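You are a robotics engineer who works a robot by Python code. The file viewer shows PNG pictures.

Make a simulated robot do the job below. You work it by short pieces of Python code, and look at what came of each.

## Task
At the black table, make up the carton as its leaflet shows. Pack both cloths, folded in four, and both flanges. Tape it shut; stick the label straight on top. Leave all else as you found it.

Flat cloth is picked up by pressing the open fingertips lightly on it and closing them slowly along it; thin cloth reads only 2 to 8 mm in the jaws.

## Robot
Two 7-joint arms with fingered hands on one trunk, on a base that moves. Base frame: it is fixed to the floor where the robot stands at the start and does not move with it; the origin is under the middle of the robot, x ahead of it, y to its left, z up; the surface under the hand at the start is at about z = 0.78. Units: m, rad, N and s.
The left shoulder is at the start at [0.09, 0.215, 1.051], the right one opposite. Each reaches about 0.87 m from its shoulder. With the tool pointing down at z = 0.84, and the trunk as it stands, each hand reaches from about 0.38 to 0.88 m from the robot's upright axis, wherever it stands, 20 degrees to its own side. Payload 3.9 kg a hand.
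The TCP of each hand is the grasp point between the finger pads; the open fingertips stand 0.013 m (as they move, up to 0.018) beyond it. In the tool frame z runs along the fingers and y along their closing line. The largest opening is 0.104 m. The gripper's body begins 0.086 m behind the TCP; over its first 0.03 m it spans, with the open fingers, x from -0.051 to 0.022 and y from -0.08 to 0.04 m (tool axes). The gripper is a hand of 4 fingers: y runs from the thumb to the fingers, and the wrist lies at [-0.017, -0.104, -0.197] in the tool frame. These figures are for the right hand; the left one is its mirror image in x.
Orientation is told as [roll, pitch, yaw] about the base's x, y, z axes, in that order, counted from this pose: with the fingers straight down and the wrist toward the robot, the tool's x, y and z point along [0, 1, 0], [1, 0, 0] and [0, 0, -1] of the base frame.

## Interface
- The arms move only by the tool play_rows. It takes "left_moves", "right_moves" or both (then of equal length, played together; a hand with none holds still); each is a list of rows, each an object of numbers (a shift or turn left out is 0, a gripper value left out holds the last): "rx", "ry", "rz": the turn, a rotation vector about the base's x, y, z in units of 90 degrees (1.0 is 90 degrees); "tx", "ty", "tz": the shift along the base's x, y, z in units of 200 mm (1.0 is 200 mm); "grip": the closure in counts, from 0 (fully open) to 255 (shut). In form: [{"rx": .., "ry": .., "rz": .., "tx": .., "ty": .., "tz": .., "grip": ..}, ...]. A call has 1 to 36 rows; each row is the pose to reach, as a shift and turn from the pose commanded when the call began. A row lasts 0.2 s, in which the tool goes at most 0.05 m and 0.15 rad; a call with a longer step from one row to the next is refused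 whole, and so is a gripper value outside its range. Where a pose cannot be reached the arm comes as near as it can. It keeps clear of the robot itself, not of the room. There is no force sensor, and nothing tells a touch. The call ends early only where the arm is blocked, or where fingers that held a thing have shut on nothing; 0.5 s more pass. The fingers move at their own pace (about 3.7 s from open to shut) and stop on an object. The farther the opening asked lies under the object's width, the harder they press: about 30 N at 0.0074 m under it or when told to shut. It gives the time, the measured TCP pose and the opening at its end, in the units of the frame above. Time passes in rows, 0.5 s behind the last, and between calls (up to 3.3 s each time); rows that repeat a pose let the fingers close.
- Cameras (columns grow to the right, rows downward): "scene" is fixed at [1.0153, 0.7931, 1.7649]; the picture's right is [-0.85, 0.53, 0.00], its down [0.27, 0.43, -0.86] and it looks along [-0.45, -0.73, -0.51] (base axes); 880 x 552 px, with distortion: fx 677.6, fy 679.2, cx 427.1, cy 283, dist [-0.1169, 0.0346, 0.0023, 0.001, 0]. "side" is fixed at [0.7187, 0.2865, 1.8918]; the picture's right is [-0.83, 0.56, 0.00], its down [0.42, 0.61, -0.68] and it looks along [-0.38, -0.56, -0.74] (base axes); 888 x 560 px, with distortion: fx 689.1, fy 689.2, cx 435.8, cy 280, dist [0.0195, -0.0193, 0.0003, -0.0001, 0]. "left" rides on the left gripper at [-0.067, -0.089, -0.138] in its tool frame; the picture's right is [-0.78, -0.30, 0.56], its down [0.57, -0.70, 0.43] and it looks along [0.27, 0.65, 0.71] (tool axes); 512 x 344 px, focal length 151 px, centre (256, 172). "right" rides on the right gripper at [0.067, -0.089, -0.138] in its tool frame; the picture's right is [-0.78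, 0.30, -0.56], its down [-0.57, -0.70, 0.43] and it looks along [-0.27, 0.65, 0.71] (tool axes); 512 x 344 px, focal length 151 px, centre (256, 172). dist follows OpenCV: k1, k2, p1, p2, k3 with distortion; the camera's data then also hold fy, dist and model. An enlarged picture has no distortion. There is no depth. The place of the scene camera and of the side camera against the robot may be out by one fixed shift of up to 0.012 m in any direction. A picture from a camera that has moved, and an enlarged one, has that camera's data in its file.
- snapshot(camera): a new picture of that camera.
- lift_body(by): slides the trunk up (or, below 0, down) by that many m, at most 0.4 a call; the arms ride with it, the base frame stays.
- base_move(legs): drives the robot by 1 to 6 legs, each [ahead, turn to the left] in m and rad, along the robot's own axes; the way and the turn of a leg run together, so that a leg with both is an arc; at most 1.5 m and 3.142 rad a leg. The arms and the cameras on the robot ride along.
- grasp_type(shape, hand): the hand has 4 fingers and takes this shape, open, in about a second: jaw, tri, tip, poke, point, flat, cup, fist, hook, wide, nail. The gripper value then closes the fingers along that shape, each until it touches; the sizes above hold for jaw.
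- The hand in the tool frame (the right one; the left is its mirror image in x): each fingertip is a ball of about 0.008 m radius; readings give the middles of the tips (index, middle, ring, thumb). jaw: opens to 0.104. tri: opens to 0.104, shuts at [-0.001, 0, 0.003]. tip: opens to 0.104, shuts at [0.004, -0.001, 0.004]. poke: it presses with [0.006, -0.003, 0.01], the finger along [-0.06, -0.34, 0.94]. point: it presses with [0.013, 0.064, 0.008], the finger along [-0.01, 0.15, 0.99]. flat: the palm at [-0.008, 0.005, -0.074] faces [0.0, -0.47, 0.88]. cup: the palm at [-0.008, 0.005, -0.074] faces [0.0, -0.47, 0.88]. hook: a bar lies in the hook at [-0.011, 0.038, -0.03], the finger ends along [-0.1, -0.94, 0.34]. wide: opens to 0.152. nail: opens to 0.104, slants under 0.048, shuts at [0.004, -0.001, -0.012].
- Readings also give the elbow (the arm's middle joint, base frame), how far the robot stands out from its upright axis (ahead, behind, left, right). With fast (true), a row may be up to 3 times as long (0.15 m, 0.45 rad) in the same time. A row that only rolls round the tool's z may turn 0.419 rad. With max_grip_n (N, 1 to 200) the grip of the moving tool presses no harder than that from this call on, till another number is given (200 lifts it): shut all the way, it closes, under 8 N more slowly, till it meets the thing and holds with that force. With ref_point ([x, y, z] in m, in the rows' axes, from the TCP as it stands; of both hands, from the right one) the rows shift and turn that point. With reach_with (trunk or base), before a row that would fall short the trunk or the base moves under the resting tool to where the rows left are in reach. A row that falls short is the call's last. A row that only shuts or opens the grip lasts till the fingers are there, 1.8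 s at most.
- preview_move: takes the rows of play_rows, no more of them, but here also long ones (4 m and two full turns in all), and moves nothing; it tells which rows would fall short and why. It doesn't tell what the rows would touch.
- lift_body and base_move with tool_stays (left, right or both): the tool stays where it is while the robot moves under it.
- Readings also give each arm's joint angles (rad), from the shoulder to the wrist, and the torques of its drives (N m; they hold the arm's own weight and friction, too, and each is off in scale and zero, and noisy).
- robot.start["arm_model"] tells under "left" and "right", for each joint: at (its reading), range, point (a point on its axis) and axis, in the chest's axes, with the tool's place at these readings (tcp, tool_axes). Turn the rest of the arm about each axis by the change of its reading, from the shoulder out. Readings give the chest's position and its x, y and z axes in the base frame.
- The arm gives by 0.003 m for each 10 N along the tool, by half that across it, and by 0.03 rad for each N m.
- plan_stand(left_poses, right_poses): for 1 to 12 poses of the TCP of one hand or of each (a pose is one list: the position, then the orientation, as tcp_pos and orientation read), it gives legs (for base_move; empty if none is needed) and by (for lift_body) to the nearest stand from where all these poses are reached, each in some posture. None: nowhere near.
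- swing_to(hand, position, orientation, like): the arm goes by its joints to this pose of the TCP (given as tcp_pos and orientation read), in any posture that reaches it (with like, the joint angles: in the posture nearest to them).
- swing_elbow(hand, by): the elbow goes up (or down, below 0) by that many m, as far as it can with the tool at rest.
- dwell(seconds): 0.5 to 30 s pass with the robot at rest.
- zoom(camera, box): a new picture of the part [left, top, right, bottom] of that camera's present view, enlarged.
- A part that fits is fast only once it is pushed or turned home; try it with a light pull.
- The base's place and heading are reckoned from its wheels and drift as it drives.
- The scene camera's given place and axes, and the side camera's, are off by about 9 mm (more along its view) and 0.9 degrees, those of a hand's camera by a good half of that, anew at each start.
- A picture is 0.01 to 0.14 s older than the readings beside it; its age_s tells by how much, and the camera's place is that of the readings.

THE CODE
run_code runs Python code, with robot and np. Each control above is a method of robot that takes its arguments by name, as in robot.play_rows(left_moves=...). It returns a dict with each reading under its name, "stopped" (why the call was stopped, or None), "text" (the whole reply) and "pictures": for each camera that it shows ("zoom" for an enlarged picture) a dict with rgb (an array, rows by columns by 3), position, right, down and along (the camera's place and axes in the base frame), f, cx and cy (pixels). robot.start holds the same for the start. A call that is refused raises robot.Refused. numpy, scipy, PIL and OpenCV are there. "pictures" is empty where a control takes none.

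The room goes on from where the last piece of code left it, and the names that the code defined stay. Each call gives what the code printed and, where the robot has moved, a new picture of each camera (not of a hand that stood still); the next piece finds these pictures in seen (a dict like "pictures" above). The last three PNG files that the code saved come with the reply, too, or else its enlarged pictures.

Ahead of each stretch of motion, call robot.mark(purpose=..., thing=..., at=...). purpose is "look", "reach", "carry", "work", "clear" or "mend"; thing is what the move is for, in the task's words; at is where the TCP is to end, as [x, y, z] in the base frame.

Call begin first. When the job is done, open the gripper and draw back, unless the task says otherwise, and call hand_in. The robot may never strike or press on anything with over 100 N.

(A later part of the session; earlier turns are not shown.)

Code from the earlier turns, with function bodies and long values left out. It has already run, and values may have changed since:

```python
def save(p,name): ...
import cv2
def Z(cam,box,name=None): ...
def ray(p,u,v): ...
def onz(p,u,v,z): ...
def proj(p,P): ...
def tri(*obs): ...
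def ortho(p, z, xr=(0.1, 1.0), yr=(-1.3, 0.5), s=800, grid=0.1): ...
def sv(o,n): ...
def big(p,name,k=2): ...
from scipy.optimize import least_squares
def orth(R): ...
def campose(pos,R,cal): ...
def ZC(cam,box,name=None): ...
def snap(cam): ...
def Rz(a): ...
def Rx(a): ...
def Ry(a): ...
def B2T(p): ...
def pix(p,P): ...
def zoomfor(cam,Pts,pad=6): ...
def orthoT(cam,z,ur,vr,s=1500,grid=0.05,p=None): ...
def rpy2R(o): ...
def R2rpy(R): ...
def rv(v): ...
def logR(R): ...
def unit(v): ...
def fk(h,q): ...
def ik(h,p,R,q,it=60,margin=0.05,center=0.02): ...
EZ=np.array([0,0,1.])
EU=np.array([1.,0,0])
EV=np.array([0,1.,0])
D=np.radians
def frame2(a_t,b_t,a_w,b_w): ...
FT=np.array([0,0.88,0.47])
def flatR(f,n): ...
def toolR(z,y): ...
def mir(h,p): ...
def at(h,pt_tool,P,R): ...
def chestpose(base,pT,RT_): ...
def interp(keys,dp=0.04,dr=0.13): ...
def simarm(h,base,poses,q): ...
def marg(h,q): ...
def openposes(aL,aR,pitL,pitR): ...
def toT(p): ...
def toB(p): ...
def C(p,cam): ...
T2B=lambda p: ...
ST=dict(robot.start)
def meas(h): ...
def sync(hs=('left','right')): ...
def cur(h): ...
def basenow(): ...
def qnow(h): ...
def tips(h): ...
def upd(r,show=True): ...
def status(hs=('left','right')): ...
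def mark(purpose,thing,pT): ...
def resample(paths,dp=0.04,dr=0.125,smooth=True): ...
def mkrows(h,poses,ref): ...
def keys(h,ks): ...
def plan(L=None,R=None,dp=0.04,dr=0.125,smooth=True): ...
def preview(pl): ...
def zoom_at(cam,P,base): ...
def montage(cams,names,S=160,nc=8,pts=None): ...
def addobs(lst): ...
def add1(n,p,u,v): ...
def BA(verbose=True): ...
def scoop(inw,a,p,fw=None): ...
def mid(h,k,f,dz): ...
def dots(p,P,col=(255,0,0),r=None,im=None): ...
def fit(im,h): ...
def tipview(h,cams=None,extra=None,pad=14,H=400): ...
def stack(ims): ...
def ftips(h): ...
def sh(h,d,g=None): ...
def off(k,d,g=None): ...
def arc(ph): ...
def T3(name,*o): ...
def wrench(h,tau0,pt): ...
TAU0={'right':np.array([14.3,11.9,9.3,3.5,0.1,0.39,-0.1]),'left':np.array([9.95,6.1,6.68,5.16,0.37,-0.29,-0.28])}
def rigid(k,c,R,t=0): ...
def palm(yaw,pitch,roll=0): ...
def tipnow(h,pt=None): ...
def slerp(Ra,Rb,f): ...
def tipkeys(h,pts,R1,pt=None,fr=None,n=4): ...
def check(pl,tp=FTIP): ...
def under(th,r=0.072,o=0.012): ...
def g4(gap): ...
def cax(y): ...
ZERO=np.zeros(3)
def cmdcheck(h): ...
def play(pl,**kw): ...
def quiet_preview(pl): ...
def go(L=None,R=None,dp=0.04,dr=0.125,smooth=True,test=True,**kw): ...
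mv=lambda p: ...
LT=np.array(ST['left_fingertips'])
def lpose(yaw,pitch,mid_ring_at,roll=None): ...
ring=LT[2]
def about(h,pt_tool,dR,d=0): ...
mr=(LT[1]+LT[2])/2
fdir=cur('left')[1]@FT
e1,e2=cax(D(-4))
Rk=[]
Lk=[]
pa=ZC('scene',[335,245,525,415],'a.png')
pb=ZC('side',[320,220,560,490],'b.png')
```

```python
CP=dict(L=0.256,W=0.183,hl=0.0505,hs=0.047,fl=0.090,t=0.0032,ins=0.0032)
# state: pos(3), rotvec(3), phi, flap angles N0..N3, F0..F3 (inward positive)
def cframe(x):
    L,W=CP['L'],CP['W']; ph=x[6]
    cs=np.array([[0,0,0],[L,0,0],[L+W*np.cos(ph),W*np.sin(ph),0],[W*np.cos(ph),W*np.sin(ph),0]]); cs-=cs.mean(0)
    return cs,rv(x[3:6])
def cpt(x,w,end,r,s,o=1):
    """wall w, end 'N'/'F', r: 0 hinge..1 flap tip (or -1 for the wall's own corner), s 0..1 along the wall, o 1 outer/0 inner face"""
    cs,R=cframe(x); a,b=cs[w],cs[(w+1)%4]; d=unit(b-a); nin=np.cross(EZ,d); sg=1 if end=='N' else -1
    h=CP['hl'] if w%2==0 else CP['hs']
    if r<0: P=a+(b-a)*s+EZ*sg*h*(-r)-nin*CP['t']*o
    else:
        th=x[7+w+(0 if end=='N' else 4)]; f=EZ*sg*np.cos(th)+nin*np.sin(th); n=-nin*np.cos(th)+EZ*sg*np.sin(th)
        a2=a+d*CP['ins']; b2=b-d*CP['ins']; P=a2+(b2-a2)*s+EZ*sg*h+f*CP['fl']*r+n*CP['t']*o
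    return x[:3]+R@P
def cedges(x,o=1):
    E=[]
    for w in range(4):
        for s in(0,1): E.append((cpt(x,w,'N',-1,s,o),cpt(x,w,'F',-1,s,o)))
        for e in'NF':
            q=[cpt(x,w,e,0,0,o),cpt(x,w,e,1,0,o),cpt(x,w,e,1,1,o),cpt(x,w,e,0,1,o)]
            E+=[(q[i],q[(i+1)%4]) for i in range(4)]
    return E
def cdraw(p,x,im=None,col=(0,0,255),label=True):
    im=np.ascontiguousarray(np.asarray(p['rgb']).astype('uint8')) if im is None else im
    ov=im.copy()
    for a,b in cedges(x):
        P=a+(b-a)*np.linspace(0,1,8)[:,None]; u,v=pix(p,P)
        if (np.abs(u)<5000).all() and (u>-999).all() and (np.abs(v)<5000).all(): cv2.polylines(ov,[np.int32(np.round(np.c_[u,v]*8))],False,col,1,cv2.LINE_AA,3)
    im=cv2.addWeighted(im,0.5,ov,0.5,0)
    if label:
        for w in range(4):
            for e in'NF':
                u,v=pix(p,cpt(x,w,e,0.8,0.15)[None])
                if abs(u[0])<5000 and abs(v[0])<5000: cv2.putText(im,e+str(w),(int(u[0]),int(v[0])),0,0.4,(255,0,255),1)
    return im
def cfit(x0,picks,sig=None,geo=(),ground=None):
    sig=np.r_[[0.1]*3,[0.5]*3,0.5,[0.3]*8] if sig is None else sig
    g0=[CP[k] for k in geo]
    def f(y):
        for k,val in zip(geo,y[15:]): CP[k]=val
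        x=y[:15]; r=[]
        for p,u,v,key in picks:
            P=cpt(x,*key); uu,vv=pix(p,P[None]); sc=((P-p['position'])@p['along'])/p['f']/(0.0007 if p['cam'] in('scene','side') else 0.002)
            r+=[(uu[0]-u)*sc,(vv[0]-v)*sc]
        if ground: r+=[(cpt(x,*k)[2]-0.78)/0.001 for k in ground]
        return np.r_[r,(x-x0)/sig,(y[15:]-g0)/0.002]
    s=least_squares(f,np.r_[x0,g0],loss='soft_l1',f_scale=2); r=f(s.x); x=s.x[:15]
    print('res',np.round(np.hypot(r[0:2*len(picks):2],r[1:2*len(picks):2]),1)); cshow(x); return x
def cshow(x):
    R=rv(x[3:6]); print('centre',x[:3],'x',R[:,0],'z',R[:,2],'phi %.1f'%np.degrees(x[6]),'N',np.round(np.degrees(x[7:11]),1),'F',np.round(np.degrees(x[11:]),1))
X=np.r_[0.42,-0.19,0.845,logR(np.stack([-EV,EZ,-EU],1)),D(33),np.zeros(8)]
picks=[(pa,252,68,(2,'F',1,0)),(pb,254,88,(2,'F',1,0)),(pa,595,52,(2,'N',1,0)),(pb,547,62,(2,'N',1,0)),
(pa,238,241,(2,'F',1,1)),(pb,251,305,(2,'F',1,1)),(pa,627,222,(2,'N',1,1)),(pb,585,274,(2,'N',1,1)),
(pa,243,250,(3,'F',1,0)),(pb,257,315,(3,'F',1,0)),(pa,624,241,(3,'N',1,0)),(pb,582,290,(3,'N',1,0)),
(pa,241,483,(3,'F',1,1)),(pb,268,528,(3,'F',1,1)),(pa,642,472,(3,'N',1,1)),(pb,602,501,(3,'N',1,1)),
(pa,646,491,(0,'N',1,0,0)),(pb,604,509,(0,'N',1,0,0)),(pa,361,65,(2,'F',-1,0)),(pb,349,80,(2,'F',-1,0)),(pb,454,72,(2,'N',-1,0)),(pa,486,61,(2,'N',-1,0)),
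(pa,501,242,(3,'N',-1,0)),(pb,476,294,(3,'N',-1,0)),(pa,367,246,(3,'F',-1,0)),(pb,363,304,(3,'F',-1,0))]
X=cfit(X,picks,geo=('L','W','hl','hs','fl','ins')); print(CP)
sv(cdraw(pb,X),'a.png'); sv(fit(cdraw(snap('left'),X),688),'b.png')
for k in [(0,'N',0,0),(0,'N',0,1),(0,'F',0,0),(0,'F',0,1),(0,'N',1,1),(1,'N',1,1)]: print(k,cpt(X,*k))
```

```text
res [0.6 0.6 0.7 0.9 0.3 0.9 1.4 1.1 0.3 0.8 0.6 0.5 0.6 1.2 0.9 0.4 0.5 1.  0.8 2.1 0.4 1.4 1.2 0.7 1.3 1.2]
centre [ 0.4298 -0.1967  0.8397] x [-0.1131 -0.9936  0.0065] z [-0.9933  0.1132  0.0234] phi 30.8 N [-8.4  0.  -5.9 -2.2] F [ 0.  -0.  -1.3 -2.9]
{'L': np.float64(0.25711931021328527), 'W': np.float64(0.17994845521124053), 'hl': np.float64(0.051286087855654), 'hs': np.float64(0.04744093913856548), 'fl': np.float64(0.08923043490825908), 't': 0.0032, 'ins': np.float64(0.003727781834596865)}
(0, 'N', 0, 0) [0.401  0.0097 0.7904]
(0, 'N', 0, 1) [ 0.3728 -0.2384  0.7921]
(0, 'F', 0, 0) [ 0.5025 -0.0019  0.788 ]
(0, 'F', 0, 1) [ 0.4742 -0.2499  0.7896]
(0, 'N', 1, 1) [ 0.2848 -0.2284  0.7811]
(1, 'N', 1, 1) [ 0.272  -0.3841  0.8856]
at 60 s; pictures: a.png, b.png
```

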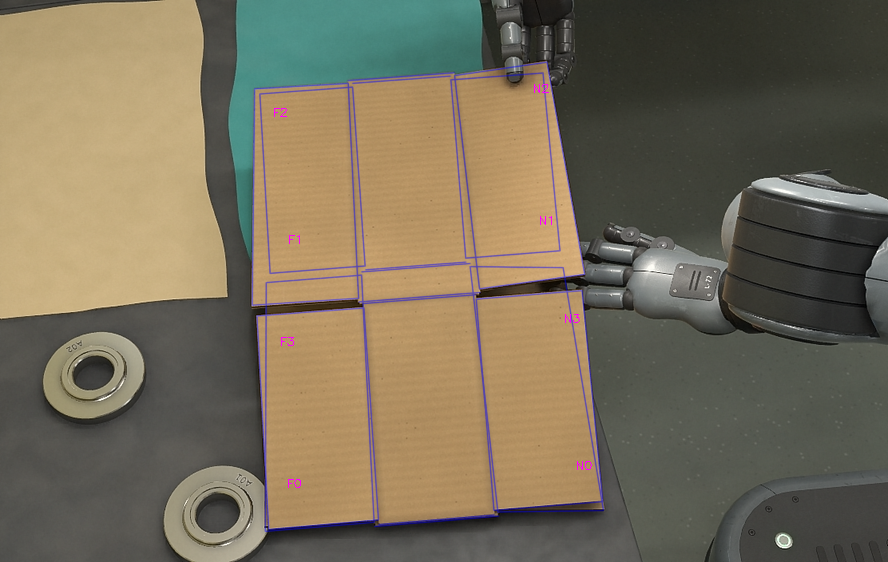

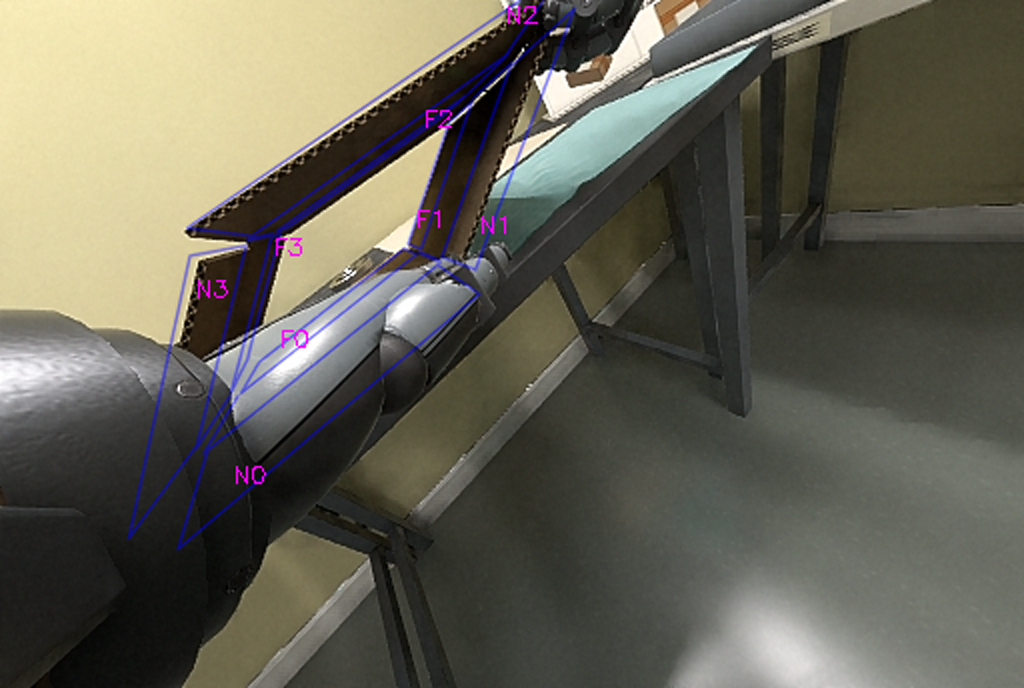

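```python
mark('work','carton',cur('right')[0])
go(R=[cur('right')+(g4(0.075),)],max_grip_n=30); status(); print(tips('right'))
pa=ZC('scene',[335,245,525,415],'a.png'); pb=ZC('side',[320,220,560,490],'b.png')
```

```text
t 62.1 base [-0.145 -0.018 -0.091  1.147]
left tcp [ 0.2144 -0.1835  0.7508] err [1.2 1.1 2.6] mm [ 0.4 -2.  -0.3] gap 0.0959 q [ 1.77  0.15 -2.02  1.94 -2.77  1.13 -0.7 ] tau [10.73, 2.51, 4.33, 2.95, 0.12, -0.19, 0.17]
right tcp [ 0.2995 -0.3746  0.8976] err [-0.9  0.7  1.4] mm [-0.1  0.1  0.1] gap 0.0763 q [ 0.09  1.38 -0.12  1.83  2.08 -1.47  2.28] tau [10.23, 12.24, 10.56, 1.67, 0.16, 0.24, 0.0]
[[ 0.2908 -0.3813  0.8521]
 [ 0.272  -0.3735  0.8585]
 [ 0.2514 -0.3683  0.8677]
 [ 0.3199 -0.3656  0.9383]]
at 62 s; pictures: scene, right, side, a.png, b.png
```

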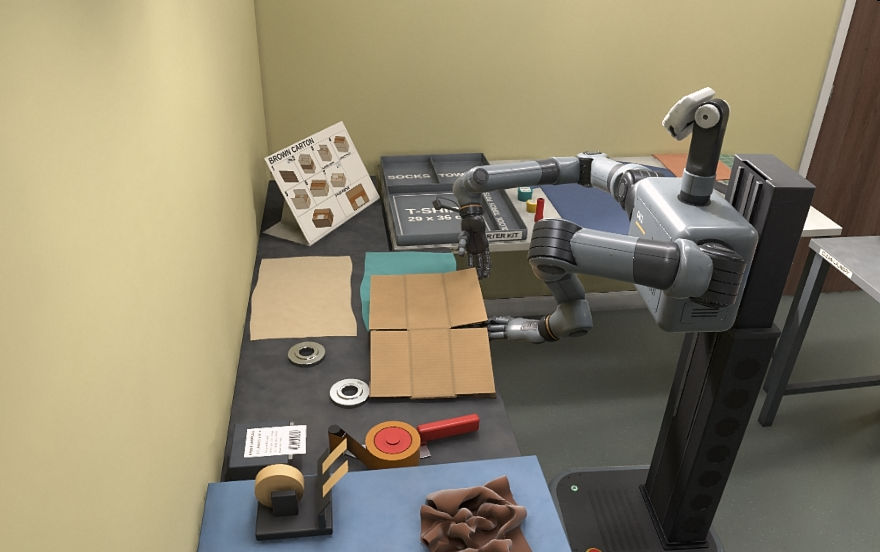

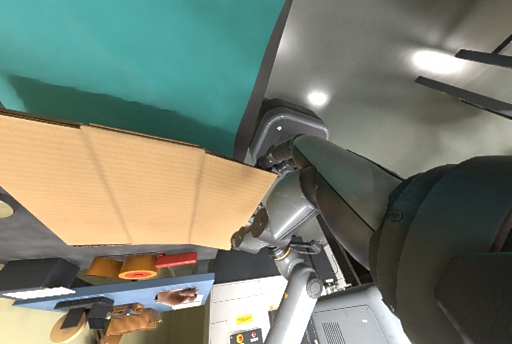

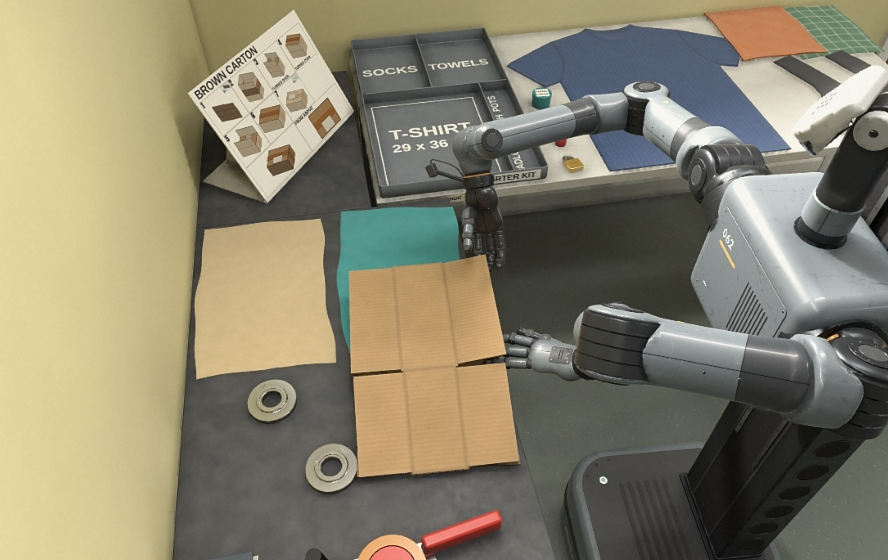

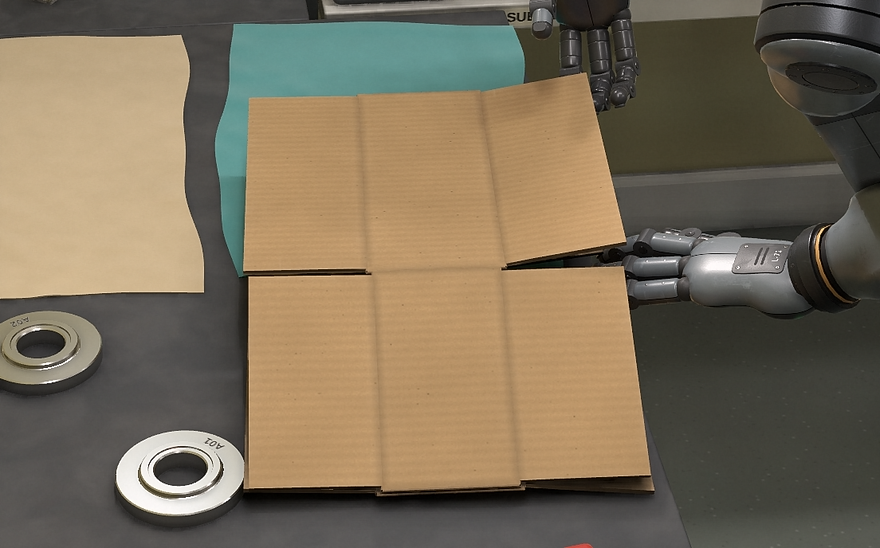

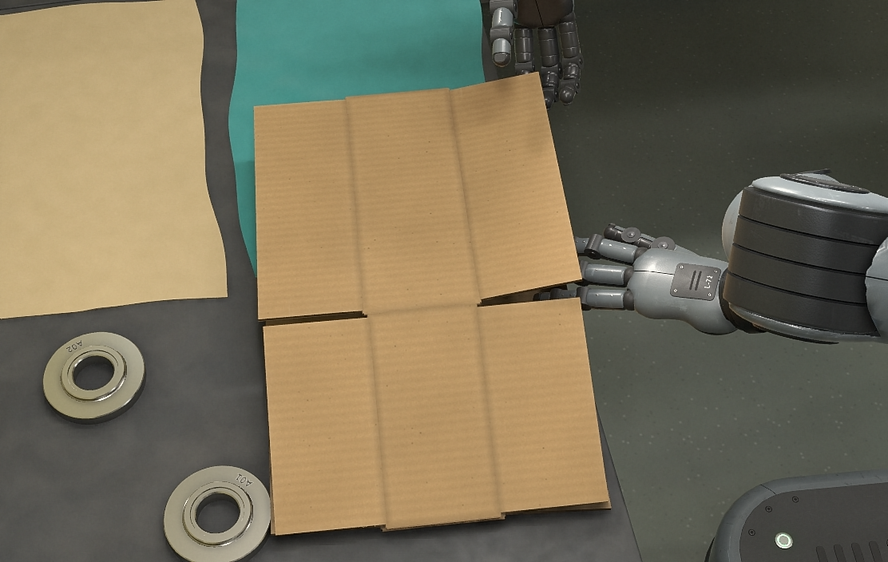

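```python
CP.update(L=0.257,W=0.1805,hl=0.051,hs=0.0475,fl=0.0895,ins=0.0035)
KK=[(2,'F',1,0),(2,'N',1,0),(2,'F',1,1),(2,'N',1,1),(3,'F',1,0),(3,'N',1,0),(3,'F',1,1),(3,'N',1,1),(0,'N',1,0,0),(2,'F',-1,0),(2,'N',-1,0)]
A_=[(249,98),(585,73),(244,269),(626,244),(248,276),(623,267),(249,488),(650,476),(654,490),(357,95),(481,90)]
B_=[(254,106),(538,72),(258,318),(581,280),(263,324),(579,297),(275,534),(608,500),(610,508),(346,97),(449,88)]
X[8]=D(12)
X=cfit(X,[(pa,*a,k) for a,k in zip(A_,KK)]+[(pb,*a,k) for a,k in zip(B_,KK)])
for k in [(0,'N',0,0),(0,'N',0,1),(0,'F',0,0),(0,'F',0,1),(0,'N',1,1),(1,'N',1,1),(1,'N',-1,1),(1,'F',-1,1)]: print(k,cpt(X,*k))
sv(fit(cdraw(snap('left'),X),688),'a.png'); sv(fit(cdraw(snap('right'),X),688),'b.png')
```

```text
res [0.8 2.2 1.8 1.  0.4 0.4 1.  0.7 0.6 0.9 1.1 0.5 0.2 0.8 1.8 1.7 0.4 0.6 1.2 1.  0.9 0.8]
centre [ 0.4284 -0.2013  0.8212] x [-0.0894 -0.996  -0.0014] z [-0.9958  0.0894  0.0197] phi 20.3 N [-6.4 12.  -9.2 -0.1] F [ 0.  -0.  -1.7 -4.5]
(0, 'N', 0, 0) [0.3961 0.0121 0.788 ]
(0, 'N', 0, 1) [ 0.3737 -0.2369  0.7876]
(0, 'F', 0, 0) [0.4973 0.003  0.7859]
(0, 'F', 0, 1) [ 0.4749 -0.246   0.7856]
(0, 'N', 1, 1) [ 0.285  -0.2289  0.7795]
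(1, 'N', 1, 1) [ 0.2759 -0.393   0.8681]
(1, 'N', -1, 1) [ 0.3625 -0.4106  0.8501]
(1, 'F', -1, 1) [ 0.4571 -0.419   0.8482]
at 62 s; pictures: a.png, b.png
```

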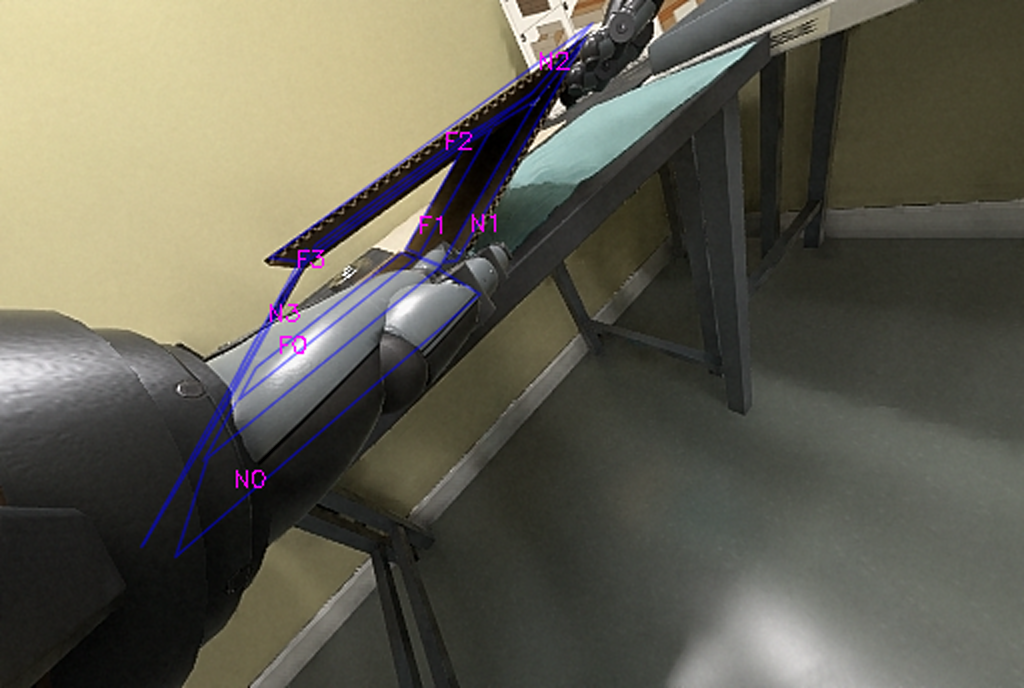

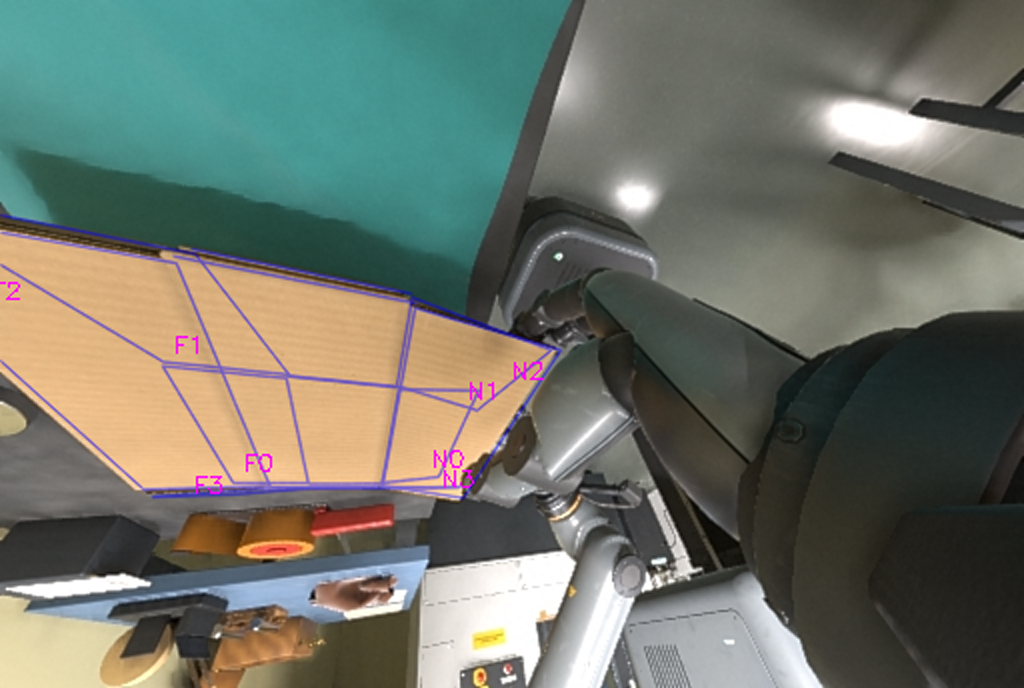

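```python
e1,e2=cax(D(-5.1))
def vblock(beta,yaw=10):
    z=(e1*np.cos(D(beta))-EZ*np.sin(D(beta)))*np.cos(D(yaw))+e2*np.sin(D(yaw)); return toolR(z,-EZ*np.cos(D(beta))-e1*np.sin(D(beta)))
IDX=np.array(ST['right_fingertips'])[0]
R1=vblock(12)
KR=tipkeys('right',[[0.335,-0.386,0.8415],[0.368,-0.390,0.834],[0.402,-0.394,0.835]],R1,pt=IDX,fr=[0.3,0.7,1],n=2)
print(np.array(ST['right_fingertips'])@R1.T+KR[-1][0],KR[-1][0])
mark('work','carton',KR[-1][0]); go(L=[sh('left',-EZ*0.002)]*len(KR),R=KR,dp=0.014); status(); print(tips('right'))
pa=ZC('scene',[335,245,525,415],'a.png'); sv(fit(cdraw(snap('right'),X),688),'b.png')
```

```text
[[ 0.402  -0.394   0.835 ]
 [ 0.3814 -0.3888  0.8332]
 [ 0.3584 -0.3863  0.8335]
 [ 0.3934 -0.3733  0.9245]] [ 0.3916 -0.3856  0.8798]
t 64.3 base [-0.145 -0.018 -0.091  1.147]
left tcp [ 0.2142 -0.1839  0.7502] err [1.  0.6 4. ] mm [-0.1 -2.1 -0.1] gap 0.0959 q [ 1.77  0.15 -2.02  1.94 -2.78  1.14 -0.69] tau [9.69, 3.04, 3.81, 2.94, 0.28, -0.27, -0.07]
right tcp [ 0.3907 -0.385   0.881 ] err [-0.9  0.5  1.2] mm [-0.3 -0.1  0. ] gap 0.0752 q [ 0.32  1.16 -0.24  1.6   1.84 -1.36  1.9 ] tau [13.19, 11.98, 10.69, 3.49, 0.08, 0.57, 0.0]
[[ 0.4011 -0.3937  0.8362]
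 [ 0.3805 -0.3885  0.8343]
 [ 0.3576 -0.386   0.8346]
 [ 0.3924 -0.3725  0.9256]]
at 64 s; pictures: scene, right, side, a.png, b.png
```

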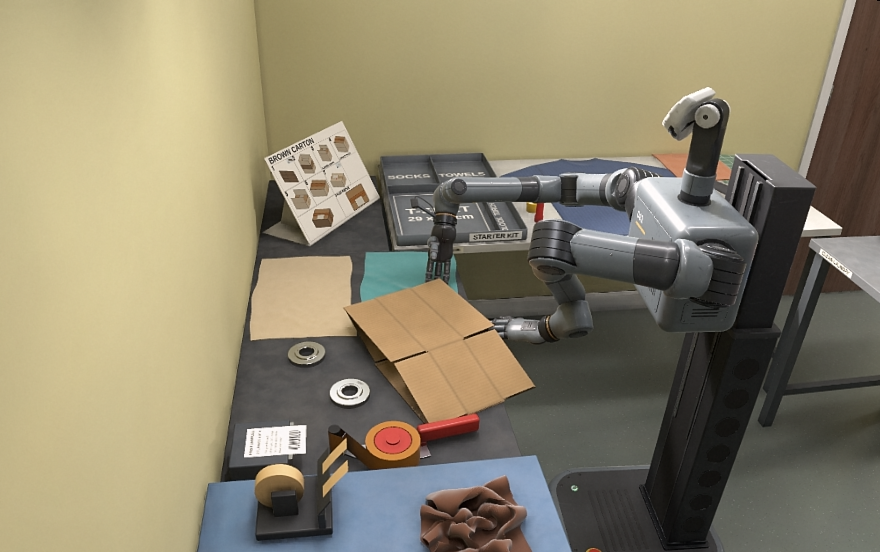

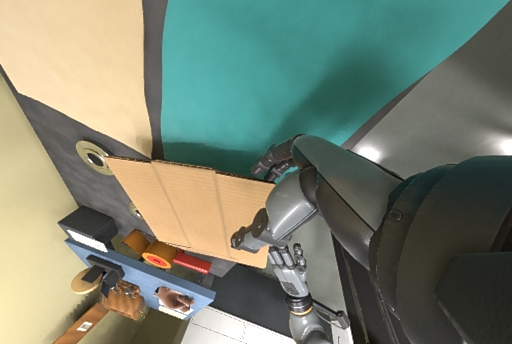

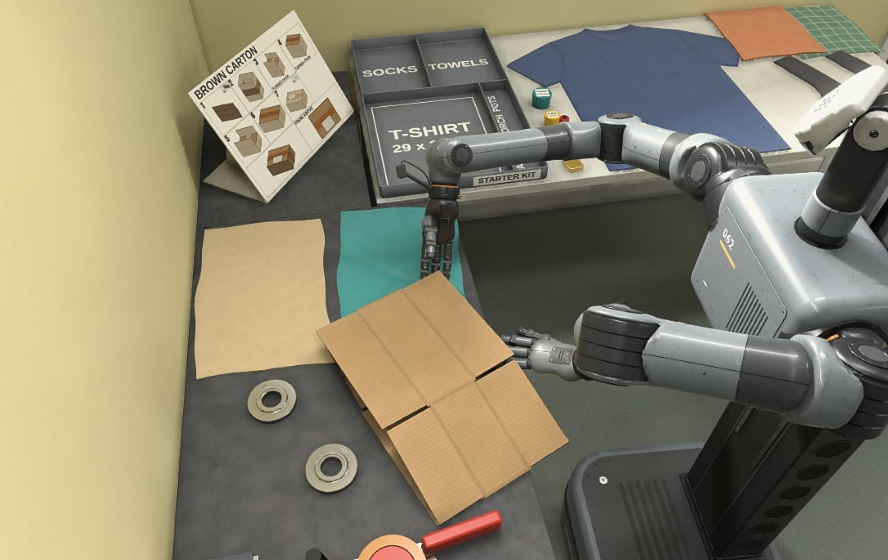

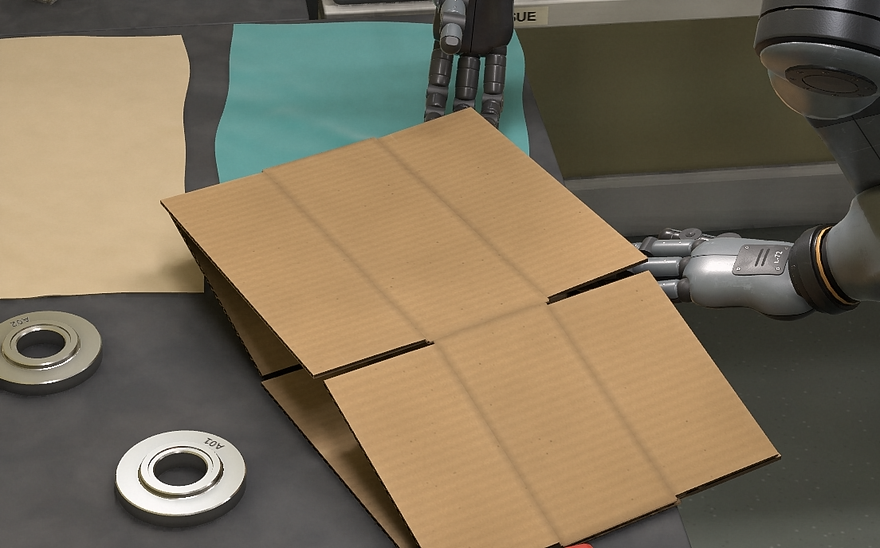

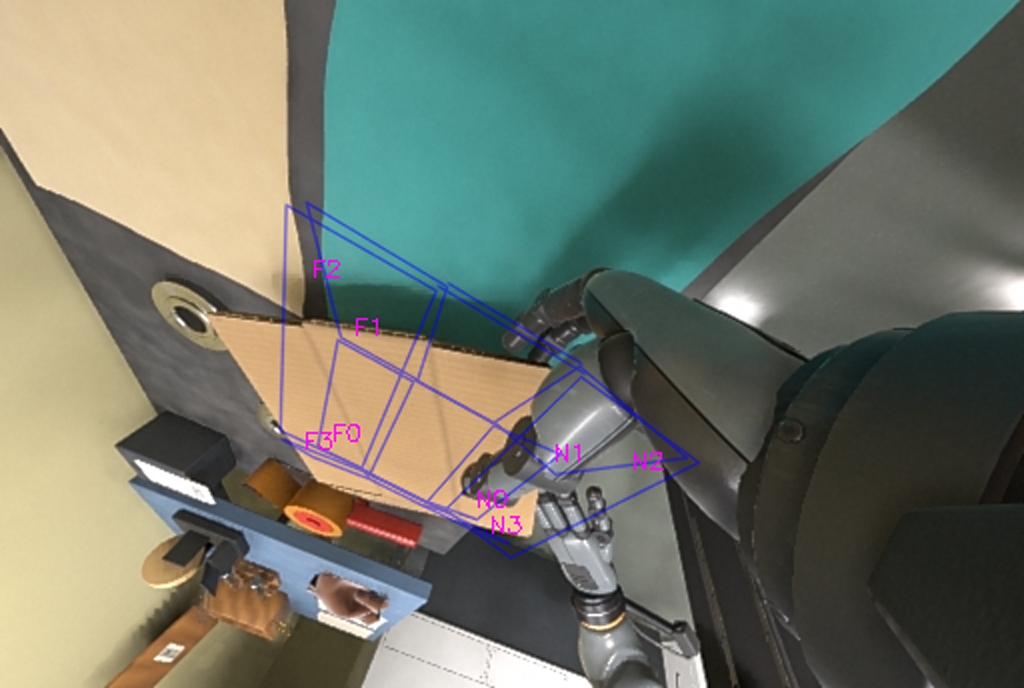

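```python
pb=ZC('side',[300,250,590,540],'b.png')
pc=zoomfor('right',tips('right')[:3],pad=35); big(pc,'c.png')
sv(fit(np.asarray(snap('left')['rgb']).astype('uint8'),688),'a.png')
```

```text
at 64 s; pictures: b.png, c.png, a.png
```

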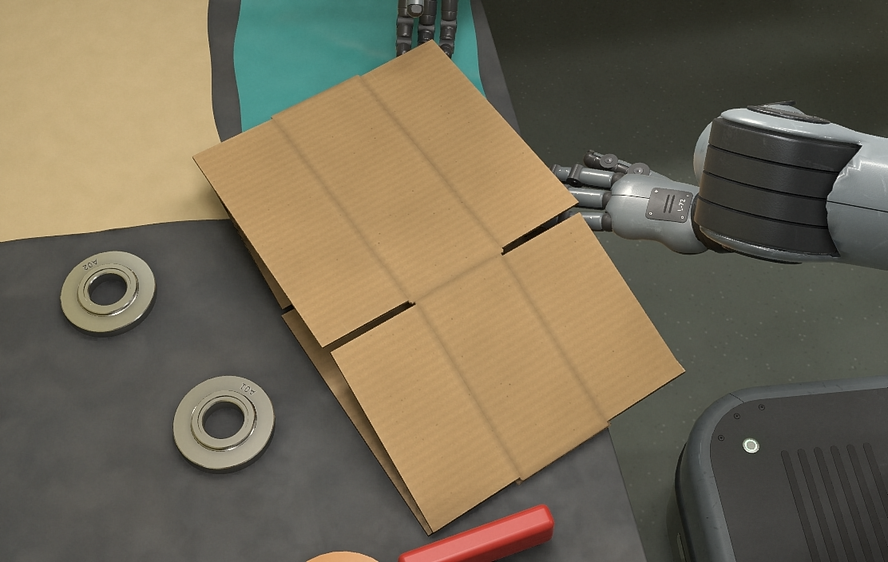

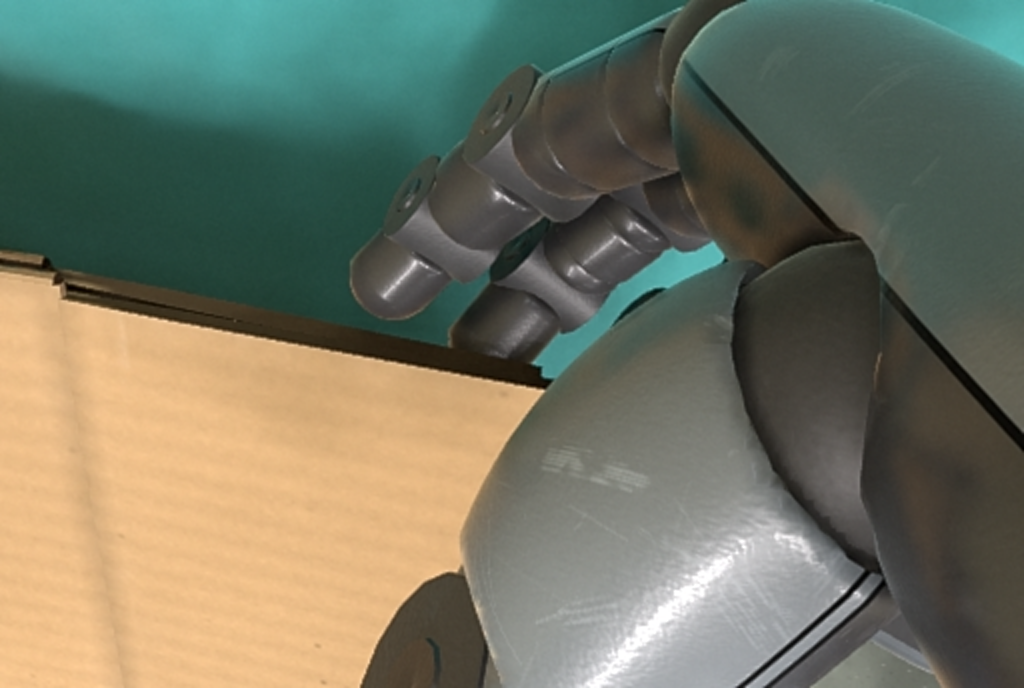

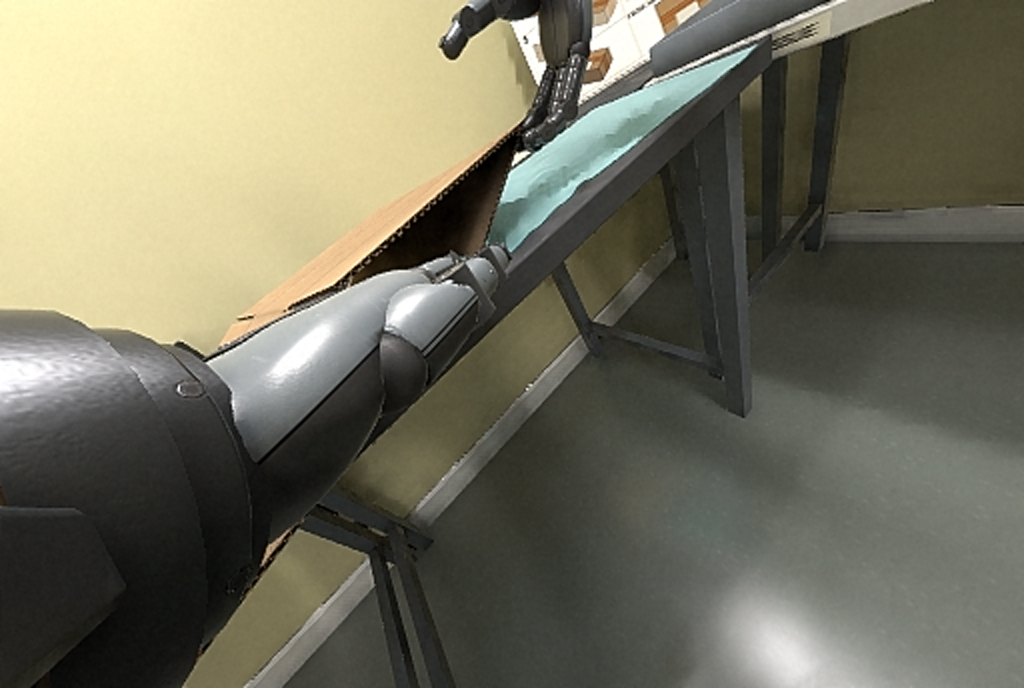

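```python
X0=X.copy(); c=np.array([0.3125,-0.2,0]); X0[:3]=c+Rz(D(27))@(X[:3]-c); X0[3:6]=logR(Rz(D(27))@rv(X[3:6]))
picks=[(pa,160,199,(2,'F',1,0)),(pa,470,107,(2,'N',1,0)),(pa,314,375,(2,'F',1,1)),(pa,647,260,(2,'N',1,1)),(pa,324,380,(3,'F',1,0)),(pa,648,271,(3,'N',1,0)),(pa,779,455,(3,'N',1,1)),(pa,261,382,(0,'F',1,1,0)),(pa,264,375,(1,'F',1,0,0)),(pa,263,169,(2,'F',-1,0)),(pa,379,135,(2,'N',-1,0)),
(pb,192,157,(2,'F',1,0)),(pb,432,40,(2,'N',1,0)),(pb,323,348,(2,'F',1,1)),(pb,577,203,(2,'N',1,1)),(pb,331,351,(3,'F',1,0)),(pb,579,212,(3,'N',1,0)),(pb,683,370,(3,'N',1,1)),(pb,432,531,(3,'F',1,1)),(pb,282,315,(0,'F',1,1,0)),(pb,272,117,(2,'F',-1,0)),(pb,359,75,(2,'N',-1,0)),
(pc,541,368,(1,'N',1,1))]
X=cfit(X0,picks)
for k in [(0,'N',0,0),(0,'N',0,1),(0,'F',0,0),(0,'F',0,1),(0,'N',1,1),(0,'N',1,0),(0,'F',1,0),(1,'N',1,1),(1,'N',-1,1),(1,'F',-1,1)]: print(k,cpt(X,*k))
def incart(x,P):
    cs,R=cframe(x); return (np.atleast_2d(P)-x[:3])@R-cs[0]
print(incart(X,tips('left'))); print(incart(X,tips('right')))
sv(cdraw(pb,X),'a.png')
```

```text
res [ 1.5  2.2  1.2  0.3  0.4  0.5  0.6  1.8  0.7  0.7  4.7  1.3  0.8  2.3  1.5  1.   0.6  2.1  3.2  1.3  2.2  2.3 51. ]
centre [ 0.4186 -0.1471  0.8121] x [ 0.3817 -0.9242  0.009 ] z [-0.9243 -0.3817 -0.001 ] phi 19.2 N [-6.4 40.1 -1.1  0.9] F [ 2.3  2.2 -0.6 -2.2]
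(0, 'N', 0, 0) [0.2917 0.0277 0.7774]
(0, 'N', 0, 1) [ 0.3871 -0.2034  0.7796]
(0, 'F', 0, 0) [0.3858 0.0665 0.7775]
(0, 'F', 0, 1) [ 0.4812 -0.1645  0.7797]
(0, 'N', 1, 1) [ 0.3049 -0.2374  0.7696]
(0, 'N', 1, 0) [ 0.2095 -0.0064  0.7674]
(0, 'F', 1, 0) [0.4684 0.1007 0.7812]
(1, 'N', 1, 1) [ 0.3826 -0.3692  0.8944]
(1, 'N', -1, 1) [ 0.4566 -0.3635  0.8406]
(1, 'F', -1, 1) [ 0.5444 -0.3272  0.8407]
[[0.2432 0.0169 0.1558]
 [0.2358 0.0101 0.1276]
 [0.2098 0.0053 0.1131]
 [0.2224 0.0323 0.2001]]
[[0.4352 0.0519 0.1103]
 [0.4225 0.0501 0.1273]
 [0.4115 0.0505 0.1476]
 [0.4131 0.1415 0.1102]]
at 64 s; pictures: a.png
```

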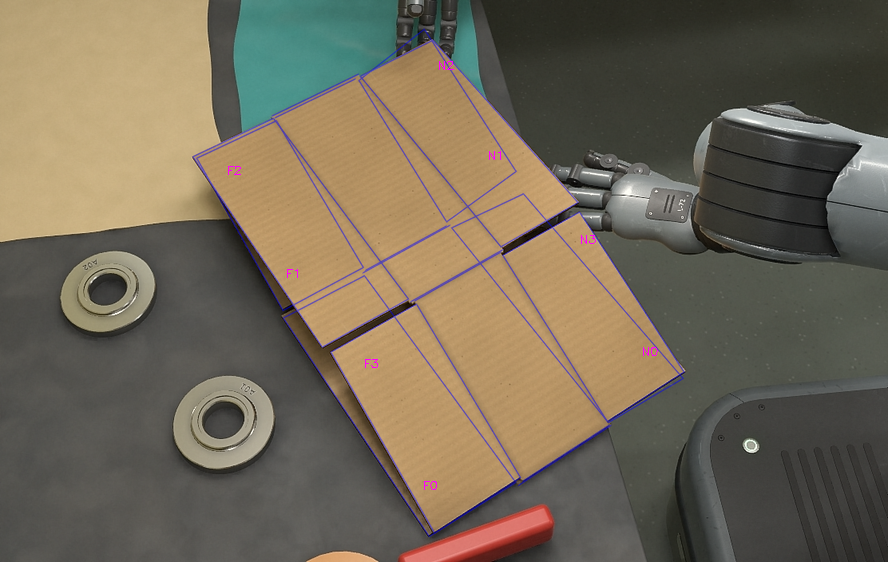

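```python
piv=np.array([0.313,-0.2,0.78]); e1,e2=cax(D(22.4))
k0=sh('right',EZ*0.008+e2*0.004+e1*0.004)
KR=[k0]+[rigid(k0,piv,Rz(D(-a))) for a in (6,12,18,24)]
# the hand turns only part of the way with the carton, about its middle fingertip
MF=np.array(ST['right_fingertips'])[1]
KR=[k0]+[at('right',MF,k[0]+k[1]@MF,Rz(D(-1.0*i))@k0[1]) for i,k in enumerate(KR[1:],1)]
mark('mend','carton',KR[-1][0]); go(R=KR+[off(KR[-1],-EZ*0.026)],dp=0.018); status(); print(tips('right'))
pa=ZC('scene',[335,245,525,415],'a.png'); pb=ZC('side',[320,220,560,490],'b.png'); pc=zoomfor('right',tips('right')[:3],pad=55); big(pc,'c.png')
```

```text
t 66.4 base [-0.145 -0.018 -0.091  1.146]
left tcp [ 0.2136 -0.184   0.749 ] err [0.3 0.6 2.8] mm [-0.  -1.6 -0.1] gap 0.0 q [ 1.77  0.15 -2.02  1.94 -2.78  1.13 -0.69] tau [10.73, 4.09, 4.25, 2.1, -0.04, 0.21, -0.14]
right tcp [ 0.312  -0.3931  0.863 ] err [-1.2  0.8  1.2] mm [-0.2 -0.1  0.2] gap 0.0749 q [-0.1   1.3  -0.03  1.86  1.93 -1.2   1.9 ] tau [8.42, 12.04, 10.6, 2.4, -0.03, 0.41, 0.02]
[[ 0.3219 -0.4024  0.8182]
 [ 0.3013 -0.3949  0.8185]
 [ 0.2789 -0.3919  0.8166]
 [ 0.3146 -0.3808  0.9077]]
at 66 s; pictures: scene, right, left, side, a.png, b.png, c.png
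```

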